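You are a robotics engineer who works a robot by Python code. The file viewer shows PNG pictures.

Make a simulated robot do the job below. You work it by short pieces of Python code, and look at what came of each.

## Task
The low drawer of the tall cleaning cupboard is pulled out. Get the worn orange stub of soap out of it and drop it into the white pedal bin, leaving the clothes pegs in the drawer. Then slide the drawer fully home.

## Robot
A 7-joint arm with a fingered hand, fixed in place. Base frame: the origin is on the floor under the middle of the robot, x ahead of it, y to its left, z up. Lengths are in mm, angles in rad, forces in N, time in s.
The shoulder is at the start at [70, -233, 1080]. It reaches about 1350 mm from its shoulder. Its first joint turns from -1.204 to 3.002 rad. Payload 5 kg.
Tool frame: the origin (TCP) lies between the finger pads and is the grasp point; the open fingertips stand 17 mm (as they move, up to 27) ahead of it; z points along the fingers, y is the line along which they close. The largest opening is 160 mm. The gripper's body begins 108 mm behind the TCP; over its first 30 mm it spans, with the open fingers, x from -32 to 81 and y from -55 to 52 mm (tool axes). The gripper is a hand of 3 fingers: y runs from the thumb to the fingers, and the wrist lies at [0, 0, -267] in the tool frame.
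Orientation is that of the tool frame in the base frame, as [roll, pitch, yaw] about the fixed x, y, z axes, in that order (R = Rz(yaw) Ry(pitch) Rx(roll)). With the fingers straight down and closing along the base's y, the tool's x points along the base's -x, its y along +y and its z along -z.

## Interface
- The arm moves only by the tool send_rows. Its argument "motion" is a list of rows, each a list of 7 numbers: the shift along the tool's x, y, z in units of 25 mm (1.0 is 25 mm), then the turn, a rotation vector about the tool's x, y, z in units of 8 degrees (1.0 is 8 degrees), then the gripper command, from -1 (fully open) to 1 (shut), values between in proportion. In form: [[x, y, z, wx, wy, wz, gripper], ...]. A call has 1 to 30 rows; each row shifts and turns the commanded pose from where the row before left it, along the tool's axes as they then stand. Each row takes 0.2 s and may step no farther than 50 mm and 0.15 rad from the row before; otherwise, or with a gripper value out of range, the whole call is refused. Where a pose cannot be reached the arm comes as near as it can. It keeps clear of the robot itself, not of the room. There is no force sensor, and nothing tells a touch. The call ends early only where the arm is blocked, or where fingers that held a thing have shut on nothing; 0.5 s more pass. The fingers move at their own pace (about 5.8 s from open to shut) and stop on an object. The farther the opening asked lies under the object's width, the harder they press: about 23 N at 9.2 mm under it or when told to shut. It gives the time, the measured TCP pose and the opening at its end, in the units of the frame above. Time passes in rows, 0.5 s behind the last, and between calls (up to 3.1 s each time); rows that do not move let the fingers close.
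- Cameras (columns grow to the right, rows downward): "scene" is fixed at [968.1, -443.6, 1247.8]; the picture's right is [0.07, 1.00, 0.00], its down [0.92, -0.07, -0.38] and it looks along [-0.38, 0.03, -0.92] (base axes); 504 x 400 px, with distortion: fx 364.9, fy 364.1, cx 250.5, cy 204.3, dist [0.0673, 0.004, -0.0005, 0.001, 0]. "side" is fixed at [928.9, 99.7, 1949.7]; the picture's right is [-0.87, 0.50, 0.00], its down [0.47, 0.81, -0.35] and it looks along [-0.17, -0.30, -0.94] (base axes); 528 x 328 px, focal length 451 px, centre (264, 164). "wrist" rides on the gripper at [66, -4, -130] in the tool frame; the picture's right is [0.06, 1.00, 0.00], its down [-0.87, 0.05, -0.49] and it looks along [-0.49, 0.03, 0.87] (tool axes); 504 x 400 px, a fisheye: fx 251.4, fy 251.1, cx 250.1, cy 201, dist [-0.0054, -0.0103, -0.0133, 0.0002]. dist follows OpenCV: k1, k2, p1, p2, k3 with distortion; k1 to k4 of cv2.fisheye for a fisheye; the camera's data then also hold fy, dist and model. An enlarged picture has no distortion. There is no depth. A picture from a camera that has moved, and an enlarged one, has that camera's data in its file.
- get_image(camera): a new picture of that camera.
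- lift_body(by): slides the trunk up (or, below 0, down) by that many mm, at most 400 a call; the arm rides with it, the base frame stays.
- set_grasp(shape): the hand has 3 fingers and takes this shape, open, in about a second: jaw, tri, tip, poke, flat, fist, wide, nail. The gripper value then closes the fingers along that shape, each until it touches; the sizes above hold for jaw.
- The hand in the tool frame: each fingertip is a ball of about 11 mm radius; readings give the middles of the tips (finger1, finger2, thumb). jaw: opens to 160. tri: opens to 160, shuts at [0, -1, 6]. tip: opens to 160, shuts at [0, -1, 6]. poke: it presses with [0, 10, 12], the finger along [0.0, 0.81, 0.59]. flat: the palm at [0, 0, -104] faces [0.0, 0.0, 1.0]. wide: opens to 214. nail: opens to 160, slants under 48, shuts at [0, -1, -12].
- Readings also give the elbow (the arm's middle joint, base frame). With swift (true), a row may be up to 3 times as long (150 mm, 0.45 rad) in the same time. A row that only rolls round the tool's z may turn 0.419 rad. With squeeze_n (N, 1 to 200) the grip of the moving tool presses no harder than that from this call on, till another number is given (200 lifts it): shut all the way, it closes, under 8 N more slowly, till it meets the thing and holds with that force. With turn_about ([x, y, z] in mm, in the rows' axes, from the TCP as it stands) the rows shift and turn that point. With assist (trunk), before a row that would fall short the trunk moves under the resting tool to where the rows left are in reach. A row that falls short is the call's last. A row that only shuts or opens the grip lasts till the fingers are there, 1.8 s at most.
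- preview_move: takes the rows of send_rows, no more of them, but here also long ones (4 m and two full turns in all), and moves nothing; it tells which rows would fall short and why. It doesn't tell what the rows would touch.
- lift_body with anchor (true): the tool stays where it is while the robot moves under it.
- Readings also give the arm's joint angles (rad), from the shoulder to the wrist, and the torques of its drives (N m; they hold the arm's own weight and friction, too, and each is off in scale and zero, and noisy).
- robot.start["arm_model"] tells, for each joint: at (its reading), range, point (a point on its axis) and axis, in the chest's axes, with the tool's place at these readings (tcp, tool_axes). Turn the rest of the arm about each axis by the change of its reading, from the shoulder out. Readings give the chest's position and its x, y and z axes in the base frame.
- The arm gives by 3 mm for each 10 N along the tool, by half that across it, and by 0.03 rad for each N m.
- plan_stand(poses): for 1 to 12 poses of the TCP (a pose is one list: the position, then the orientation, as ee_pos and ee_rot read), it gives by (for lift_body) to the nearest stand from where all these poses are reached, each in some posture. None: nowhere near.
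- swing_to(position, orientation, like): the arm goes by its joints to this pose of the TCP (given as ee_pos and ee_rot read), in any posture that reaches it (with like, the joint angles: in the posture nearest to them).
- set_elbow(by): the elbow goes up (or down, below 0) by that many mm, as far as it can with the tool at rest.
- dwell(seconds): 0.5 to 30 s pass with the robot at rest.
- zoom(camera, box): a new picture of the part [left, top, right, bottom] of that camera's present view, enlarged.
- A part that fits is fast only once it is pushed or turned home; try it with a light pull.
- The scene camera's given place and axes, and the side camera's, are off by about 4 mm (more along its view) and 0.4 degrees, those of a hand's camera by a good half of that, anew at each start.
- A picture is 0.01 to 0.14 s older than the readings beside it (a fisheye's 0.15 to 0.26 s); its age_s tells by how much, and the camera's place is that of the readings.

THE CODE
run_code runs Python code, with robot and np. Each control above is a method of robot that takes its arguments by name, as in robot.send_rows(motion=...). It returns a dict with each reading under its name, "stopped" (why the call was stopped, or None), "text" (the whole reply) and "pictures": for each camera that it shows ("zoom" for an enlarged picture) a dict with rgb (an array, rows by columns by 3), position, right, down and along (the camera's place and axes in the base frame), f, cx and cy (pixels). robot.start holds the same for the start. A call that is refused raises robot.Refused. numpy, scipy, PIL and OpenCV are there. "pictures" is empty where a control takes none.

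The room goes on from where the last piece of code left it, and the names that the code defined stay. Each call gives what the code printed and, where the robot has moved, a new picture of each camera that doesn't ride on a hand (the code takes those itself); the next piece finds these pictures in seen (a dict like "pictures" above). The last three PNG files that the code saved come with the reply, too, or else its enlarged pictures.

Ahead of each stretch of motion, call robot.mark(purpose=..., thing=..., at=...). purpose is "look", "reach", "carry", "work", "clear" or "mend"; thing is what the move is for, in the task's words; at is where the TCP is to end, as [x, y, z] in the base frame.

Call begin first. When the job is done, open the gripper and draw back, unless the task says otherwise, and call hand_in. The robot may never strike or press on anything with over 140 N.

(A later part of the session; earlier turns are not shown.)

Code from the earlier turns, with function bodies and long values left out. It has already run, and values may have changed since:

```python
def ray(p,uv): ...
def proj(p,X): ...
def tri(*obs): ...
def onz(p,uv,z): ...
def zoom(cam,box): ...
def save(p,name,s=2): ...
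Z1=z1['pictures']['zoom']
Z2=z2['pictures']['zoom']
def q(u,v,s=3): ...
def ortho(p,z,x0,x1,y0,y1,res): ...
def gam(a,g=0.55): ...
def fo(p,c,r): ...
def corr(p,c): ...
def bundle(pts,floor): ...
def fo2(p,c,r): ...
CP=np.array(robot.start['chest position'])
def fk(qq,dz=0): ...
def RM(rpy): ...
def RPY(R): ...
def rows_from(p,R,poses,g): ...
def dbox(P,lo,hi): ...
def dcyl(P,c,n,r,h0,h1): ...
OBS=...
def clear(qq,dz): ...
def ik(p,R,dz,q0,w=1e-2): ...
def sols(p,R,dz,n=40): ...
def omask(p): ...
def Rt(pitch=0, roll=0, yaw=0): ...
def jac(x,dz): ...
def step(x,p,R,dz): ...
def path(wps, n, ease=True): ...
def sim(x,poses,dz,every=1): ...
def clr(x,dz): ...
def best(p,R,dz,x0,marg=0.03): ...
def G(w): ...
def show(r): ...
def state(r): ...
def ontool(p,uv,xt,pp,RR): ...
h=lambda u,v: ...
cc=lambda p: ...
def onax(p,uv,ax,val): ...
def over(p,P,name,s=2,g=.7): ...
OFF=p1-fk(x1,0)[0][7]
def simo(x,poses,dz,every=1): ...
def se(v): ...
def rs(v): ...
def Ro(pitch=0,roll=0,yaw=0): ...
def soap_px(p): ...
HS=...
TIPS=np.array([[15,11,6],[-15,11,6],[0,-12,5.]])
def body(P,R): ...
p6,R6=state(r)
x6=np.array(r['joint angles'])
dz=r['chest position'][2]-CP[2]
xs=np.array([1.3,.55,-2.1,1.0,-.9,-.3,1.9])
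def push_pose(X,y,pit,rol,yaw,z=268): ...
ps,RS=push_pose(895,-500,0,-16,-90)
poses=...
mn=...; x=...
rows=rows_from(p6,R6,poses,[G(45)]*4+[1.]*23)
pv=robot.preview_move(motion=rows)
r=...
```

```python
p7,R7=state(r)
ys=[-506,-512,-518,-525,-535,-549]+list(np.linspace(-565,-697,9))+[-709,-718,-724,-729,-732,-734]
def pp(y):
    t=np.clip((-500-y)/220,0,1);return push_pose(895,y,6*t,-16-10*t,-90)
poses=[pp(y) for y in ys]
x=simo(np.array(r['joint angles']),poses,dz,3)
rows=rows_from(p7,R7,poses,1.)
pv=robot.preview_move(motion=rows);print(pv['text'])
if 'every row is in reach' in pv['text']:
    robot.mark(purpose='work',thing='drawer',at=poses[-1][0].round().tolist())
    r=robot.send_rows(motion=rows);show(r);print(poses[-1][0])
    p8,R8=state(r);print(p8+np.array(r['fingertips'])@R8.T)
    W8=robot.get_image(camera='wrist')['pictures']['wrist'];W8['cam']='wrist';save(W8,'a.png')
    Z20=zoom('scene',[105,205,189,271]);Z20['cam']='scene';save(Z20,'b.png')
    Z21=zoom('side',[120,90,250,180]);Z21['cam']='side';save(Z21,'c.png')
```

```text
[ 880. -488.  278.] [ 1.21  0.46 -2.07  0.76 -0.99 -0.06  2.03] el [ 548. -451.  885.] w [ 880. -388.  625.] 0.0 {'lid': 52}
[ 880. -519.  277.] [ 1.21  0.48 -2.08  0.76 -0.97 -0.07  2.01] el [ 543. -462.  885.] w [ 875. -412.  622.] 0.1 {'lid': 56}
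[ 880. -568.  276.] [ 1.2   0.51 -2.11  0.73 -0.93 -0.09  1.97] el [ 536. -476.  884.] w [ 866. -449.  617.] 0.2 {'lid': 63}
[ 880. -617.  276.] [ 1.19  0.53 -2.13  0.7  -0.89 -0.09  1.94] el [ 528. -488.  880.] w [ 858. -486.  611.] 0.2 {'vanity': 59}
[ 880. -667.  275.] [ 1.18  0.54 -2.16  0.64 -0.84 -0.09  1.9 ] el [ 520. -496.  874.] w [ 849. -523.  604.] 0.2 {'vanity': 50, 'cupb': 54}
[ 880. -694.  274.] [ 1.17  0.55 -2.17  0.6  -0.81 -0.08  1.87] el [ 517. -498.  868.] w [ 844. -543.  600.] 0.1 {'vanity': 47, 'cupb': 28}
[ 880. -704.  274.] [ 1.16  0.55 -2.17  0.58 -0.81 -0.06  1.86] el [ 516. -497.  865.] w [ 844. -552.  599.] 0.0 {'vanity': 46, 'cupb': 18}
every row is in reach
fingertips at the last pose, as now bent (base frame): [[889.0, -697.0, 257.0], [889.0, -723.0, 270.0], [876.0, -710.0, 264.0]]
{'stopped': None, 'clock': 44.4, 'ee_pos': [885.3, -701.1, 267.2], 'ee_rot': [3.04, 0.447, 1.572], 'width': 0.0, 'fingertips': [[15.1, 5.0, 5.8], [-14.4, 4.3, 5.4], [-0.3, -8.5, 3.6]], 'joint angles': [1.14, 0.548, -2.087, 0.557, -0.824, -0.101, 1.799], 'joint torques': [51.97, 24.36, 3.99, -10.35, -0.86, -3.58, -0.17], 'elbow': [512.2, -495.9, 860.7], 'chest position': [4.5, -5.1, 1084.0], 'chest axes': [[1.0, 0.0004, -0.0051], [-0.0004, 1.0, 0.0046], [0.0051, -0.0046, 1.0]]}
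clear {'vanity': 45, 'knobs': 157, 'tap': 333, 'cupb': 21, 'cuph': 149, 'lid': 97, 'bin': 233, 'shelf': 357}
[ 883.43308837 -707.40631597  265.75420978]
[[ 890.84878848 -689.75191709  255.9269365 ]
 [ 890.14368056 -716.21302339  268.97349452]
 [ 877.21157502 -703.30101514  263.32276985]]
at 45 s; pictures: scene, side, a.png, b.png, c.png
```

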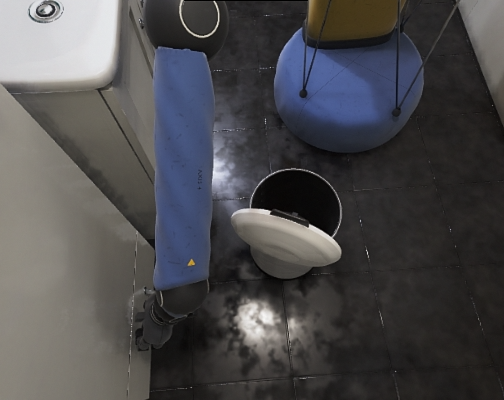

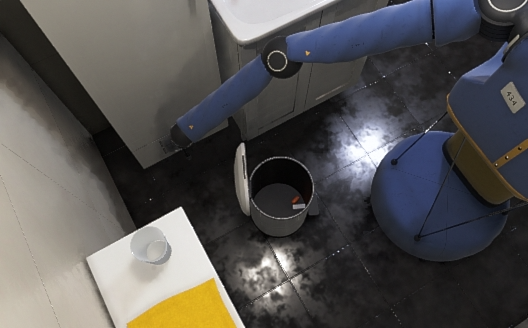

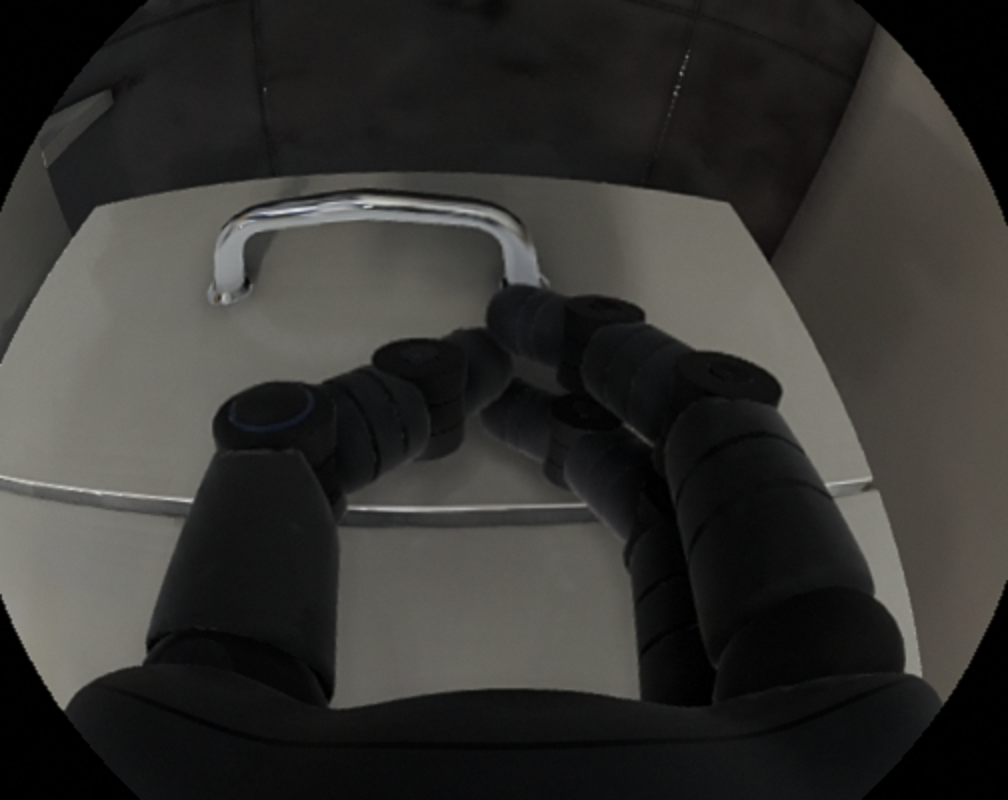

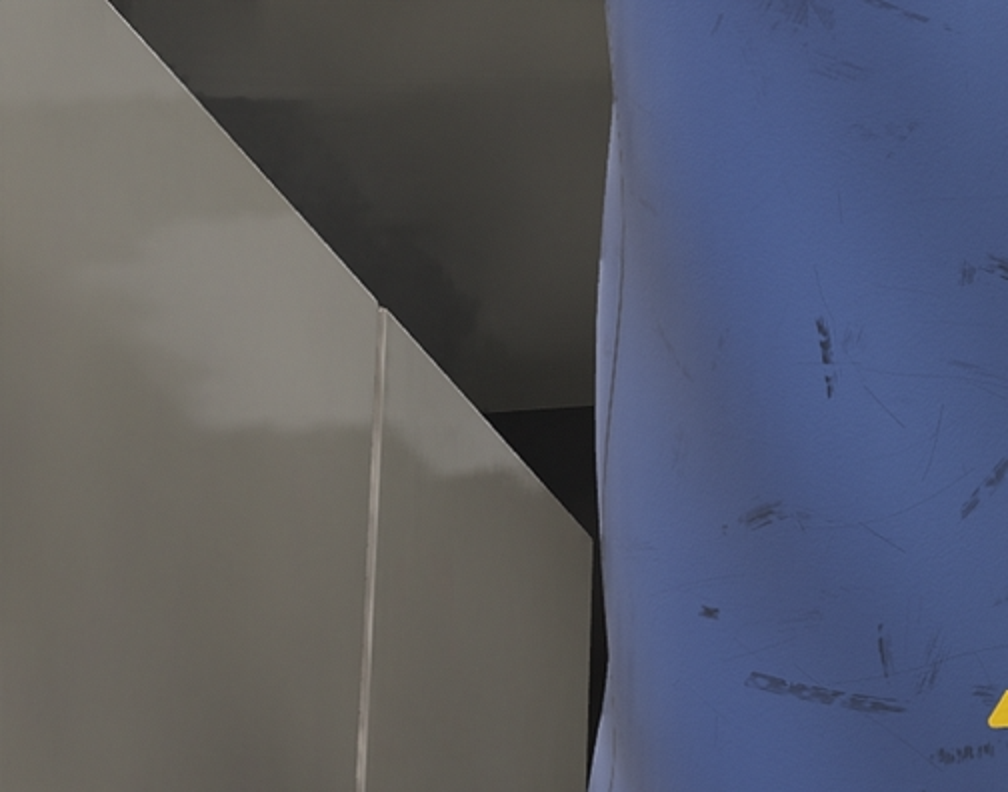

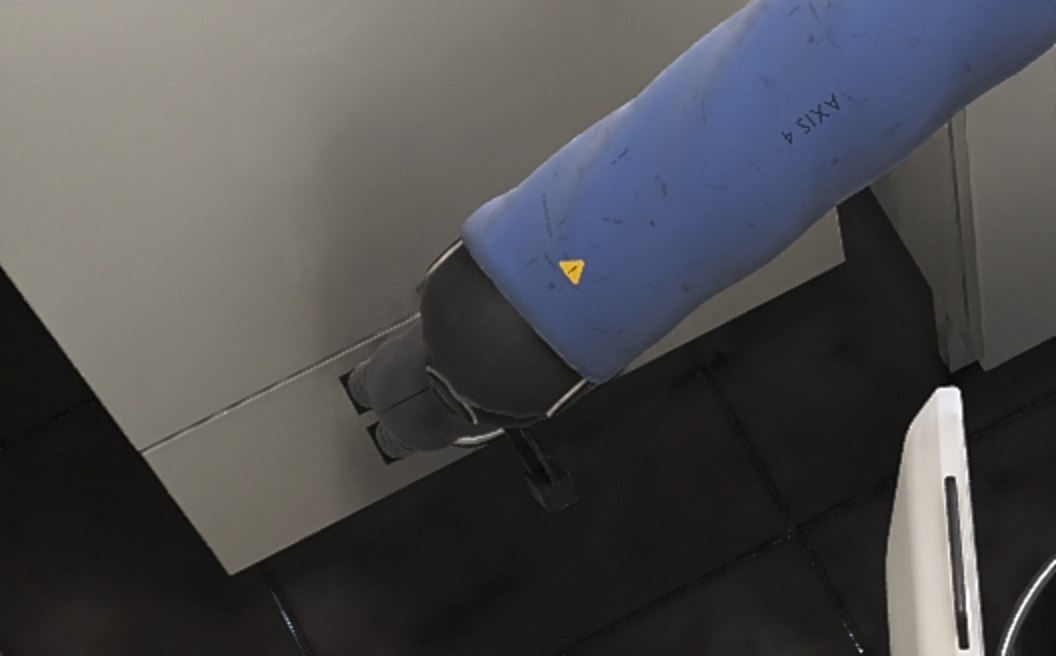

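```python
def stepmm(Z):
    a=Z['rgb'].astype(float).mean(2)
    def edge(vs):
        o=[]
        for v in vs:
            u0=int(round((107+(2*v)/1.12)/2));s=a[v,u0-7:u0+9];g=np.maximum(-np.diff(s),0)**2
            o.append(u0-7+.5+(g*np.arange(len(g))).sum()/g.sum())
        return np.polyfit(vs,o,1)
    A=edge(np.arange(70,146));B=edge(np.arange(160,255))
    return (np.polyval(B,153)-np.polyval(A,153))*1000/Z['f']
print('step before',stepmm(Z20))
pe,RE=poses[-1]
robot.mark(purpose='work',thing='drawer',at=(pe+[0,-3.5,0]).round().tolist())
r=robot.send_rows(motion=rows_from(pe,RE,[(pe+[0,-2,0],RE),(pe+[0,-3.5,0],RE)],1.));show(r)
Z22=zoom('scene',[105,205,189,271]);print('step after',stepmm(Z22));save(Z22,'a.png')
```

```text
step before 0.46667527350059884
{'stopped': None, 'clock': 46.2, 'ee_pos': [886.8, -701.9, 267.0], 'ee_rot': [3.041, 0.444, 1.577], 'width': 0.0, 'fingertips': [[15.1, 5.0, 5.8], [-14.4, 4.3, 5.4], [-0.3, -8.5, 3.6]], 'joint angles': [1.14, 0.546, -2.086, 0.552, -0.822, -0.096, 1.794], 'joint torques': [52.61, 32.27, 0.86, -15.16, -1.57, -5.3, -0.34], 'elbow': [516.0, -497.1, 861.1], 'chest position': [4.4, -5.0, 1084.0], 'chest axes': [[1.0, 0.0003, -0.0051], [-0.0003, 1.0, 0.0045], [0.0051, -0.0045, 1.0]]}
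clear {'vanity': 46, 'knobs': 158, 'tap': 334, 'cupb': 22, 'cuph': 149, 'lid': 97, 'bin': 233, 'shelf': 356}
step after 0.4652320166317899
at 46 s; pictures: scene, side, a.png
```

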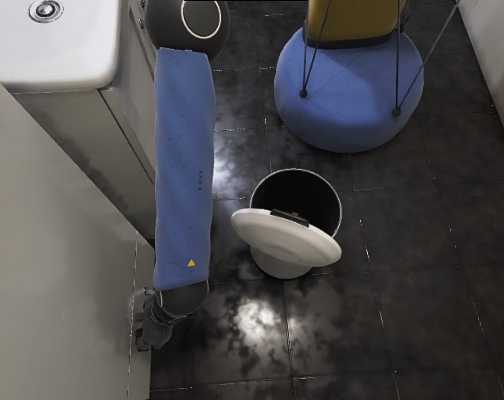

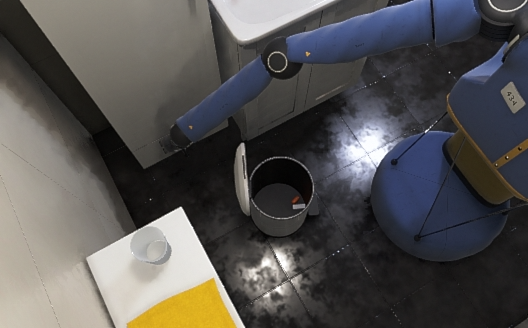

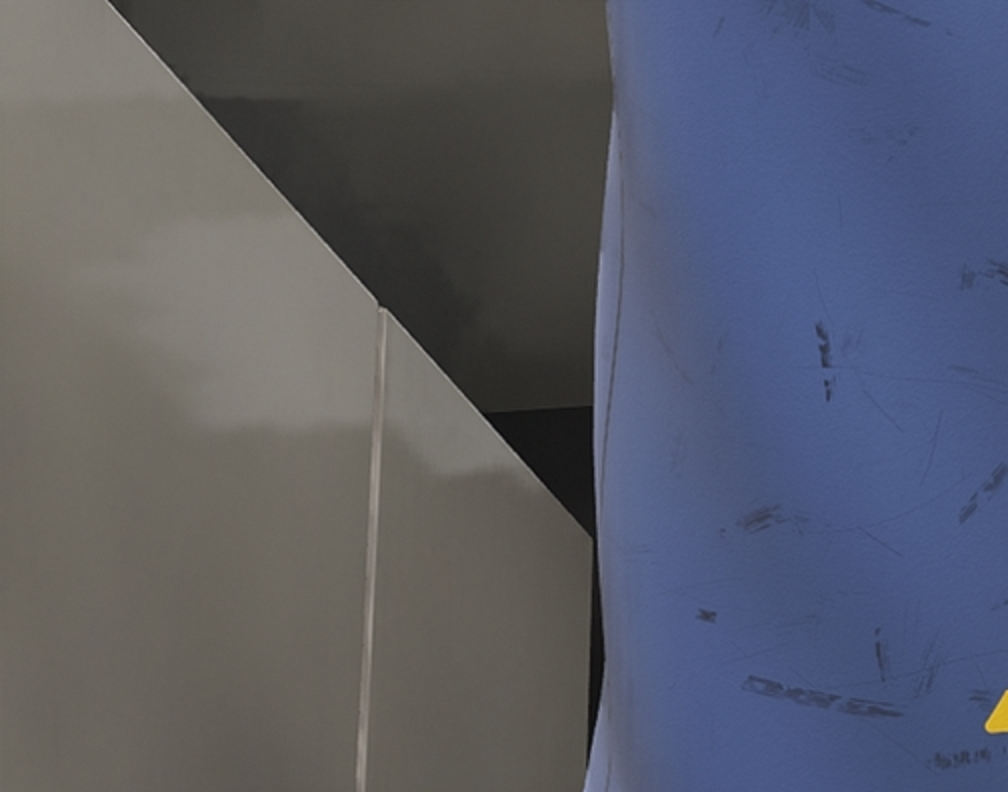

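```python
pc=pe+[0,-3.5,0]
poses=path([(pc,RE),([884,-660,282],Ro(5,-24,-90)),([886,-590,350],Ro(2,-15,-90)),([888,-555,450],Ro(0,-6,-90))],13)
x=np.array(r['joint angles']);mn=999
for p,R in poses:
    x,e=step(x,p-OFF,R,dz);c=clear(x,dz);mn=min(mn,c['lid'],c['vanity'],c['cuph']);print(p.round(),{k:v for k,v in c.items() if v<70})
rows=rows_from(pc,RE,poses,[1.,1.]+[-1.]*11)
pv=robot.preview_move(motion=rows);print(pv['text'],mn)
if 'every row is in reach' in pv['text'] and mn>25:
    robot.mark(purpose='clear',thing='drawer',at=[888,-555,450])
    r=robot.send_rows(motion=rows);show(r)
    Z23=zoom('scene',[105,205,189,271]);save(Z23,'a.png',1)
    save(zoom('side',[120,90,340,250]),'b.png')
    w=robot.get_image(camera='wrist');save(w['pictures']['wrist'],'c.png')
```

```text
[ 883. -704.  267.] {'vanity': 42, 'cupb': 21}
[ 884. -691.  270.] {'vanity': 40, 'cupb': 33}
[ 884. -673.  276.] {'vanity': 38, 'cupb': 51}
[ 884. -651.  287.] {'vanity': 36}
[ 885. -630.  302.] {'vanity': 35}
[ 885. -611.  321.] {'vanity': 34}
[ 886. -595.  342.] {'vanity': 31}
[ 886. -583.  363.] {'vanity': 30}
[ 887. -572.  386.] {'vanity': 34}
[ 887. -563.  410.] {'vanity': 39}
[ 888. -558.  430.] {'vanity': 45}
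[ 888. -556.  443.] {'vanity': 50}
[ 888. -555.  450.] {'vanity': 53}
every row is in reach
fingertips at the last pose, as now bent (base frame): [[893.0, -540.0, 444.0], [892.0, -570.0, 448.0], [880.0, -555.0, 448.0]] 30
{'stopped': None, 'clock': 51.5, 'ee_pos': [889.1, -554.2, 450.6], 'ee_rot': [-3.136, 0.111, 1.571], 'width': 159.4, 'fingertips': [[14.7, 89.9, 7.0], [-14.9, 90.7, 6.1], [0.1, -92.7, 4.6]], 'joint angles': [1.428, 0.719, -1.969, 1.021, -1.129, 0.047, 1.93], 'joint torques': [51.73, 9.32, 15.09, -0.74, -0.5, -0.25, -0.2], 'elbow': [508.0, -577.8, 1006.1], 'chest position': [4.4, -5.6, 1083.8], 'chest axes': [[1.0, 0.0, -0.0051], [0.0, 1.0, 0.005], [0.0051, -0.005, 1.0]]}
clear {'vanity': 60, 'knobs': 247, 'tap': 260, 'cupb': 119, 'cuph': 79, 'lid': 131, 'bin': 240, 'shelf': 225}
at 52 s; pictures: scene, side, a.png, b.png, c.png
```

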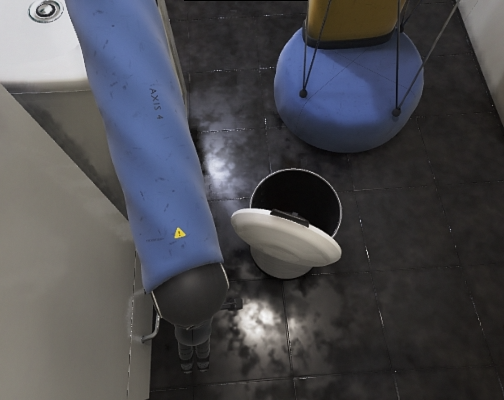

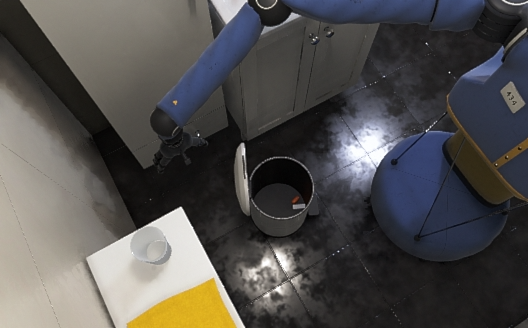

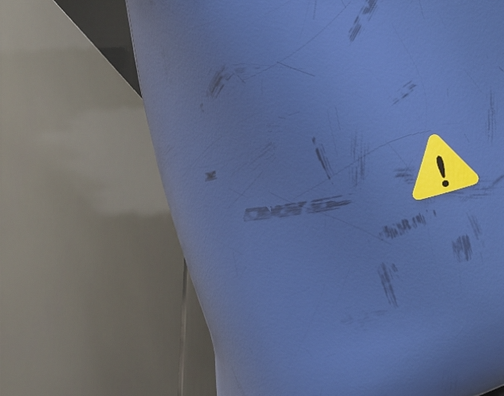

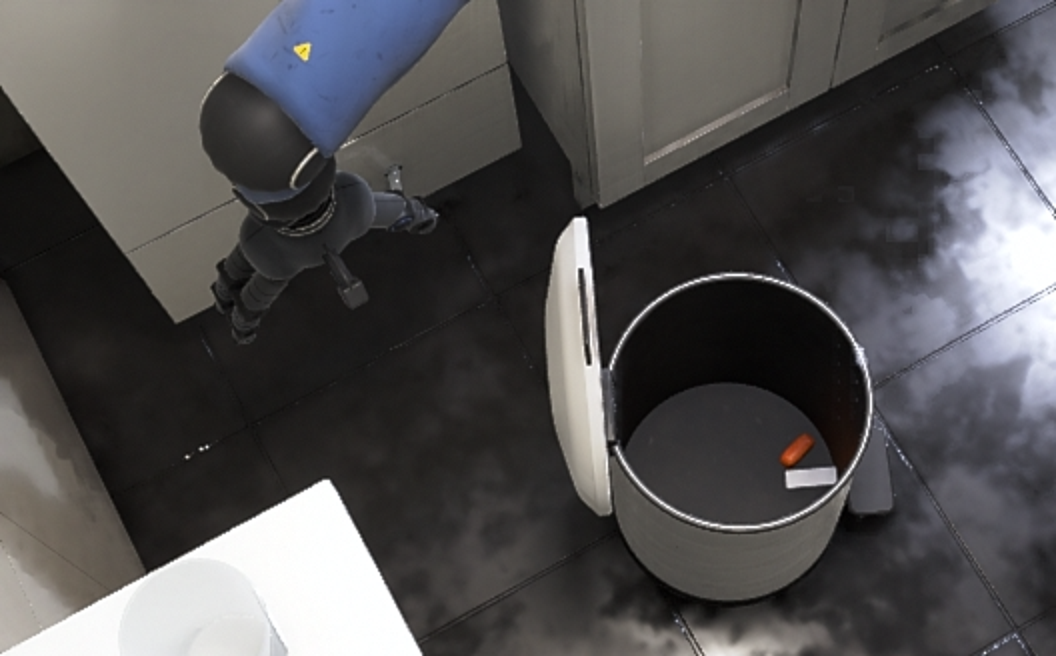

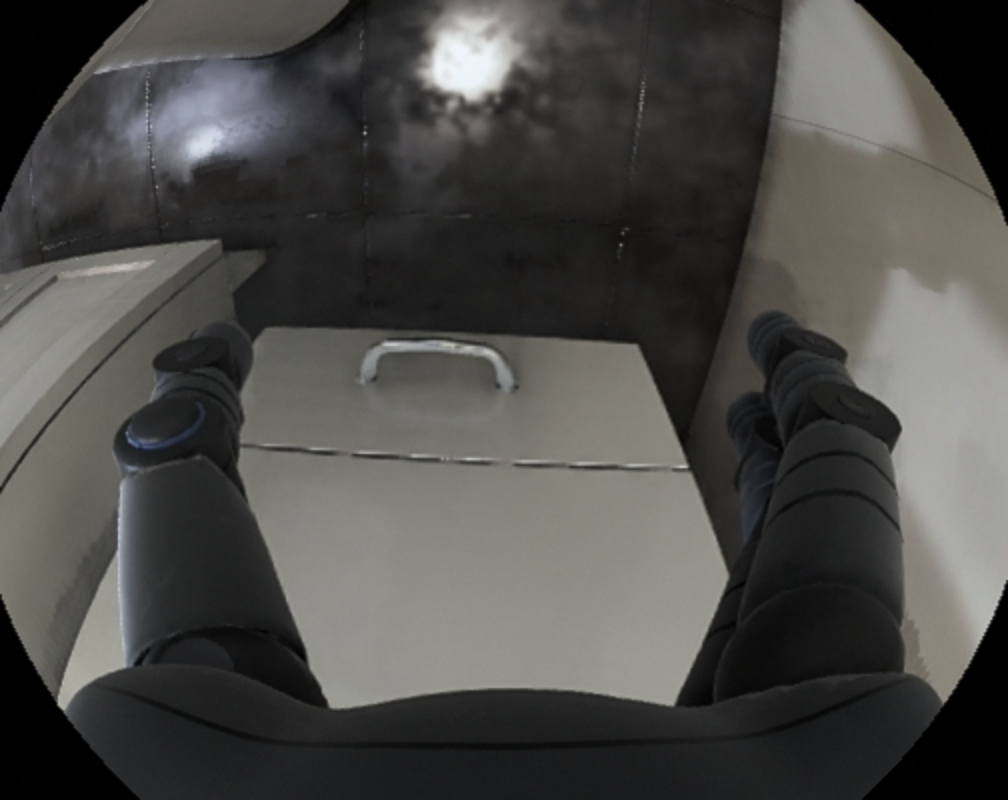

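Request:
hand_in()

```text
Handed in.
```

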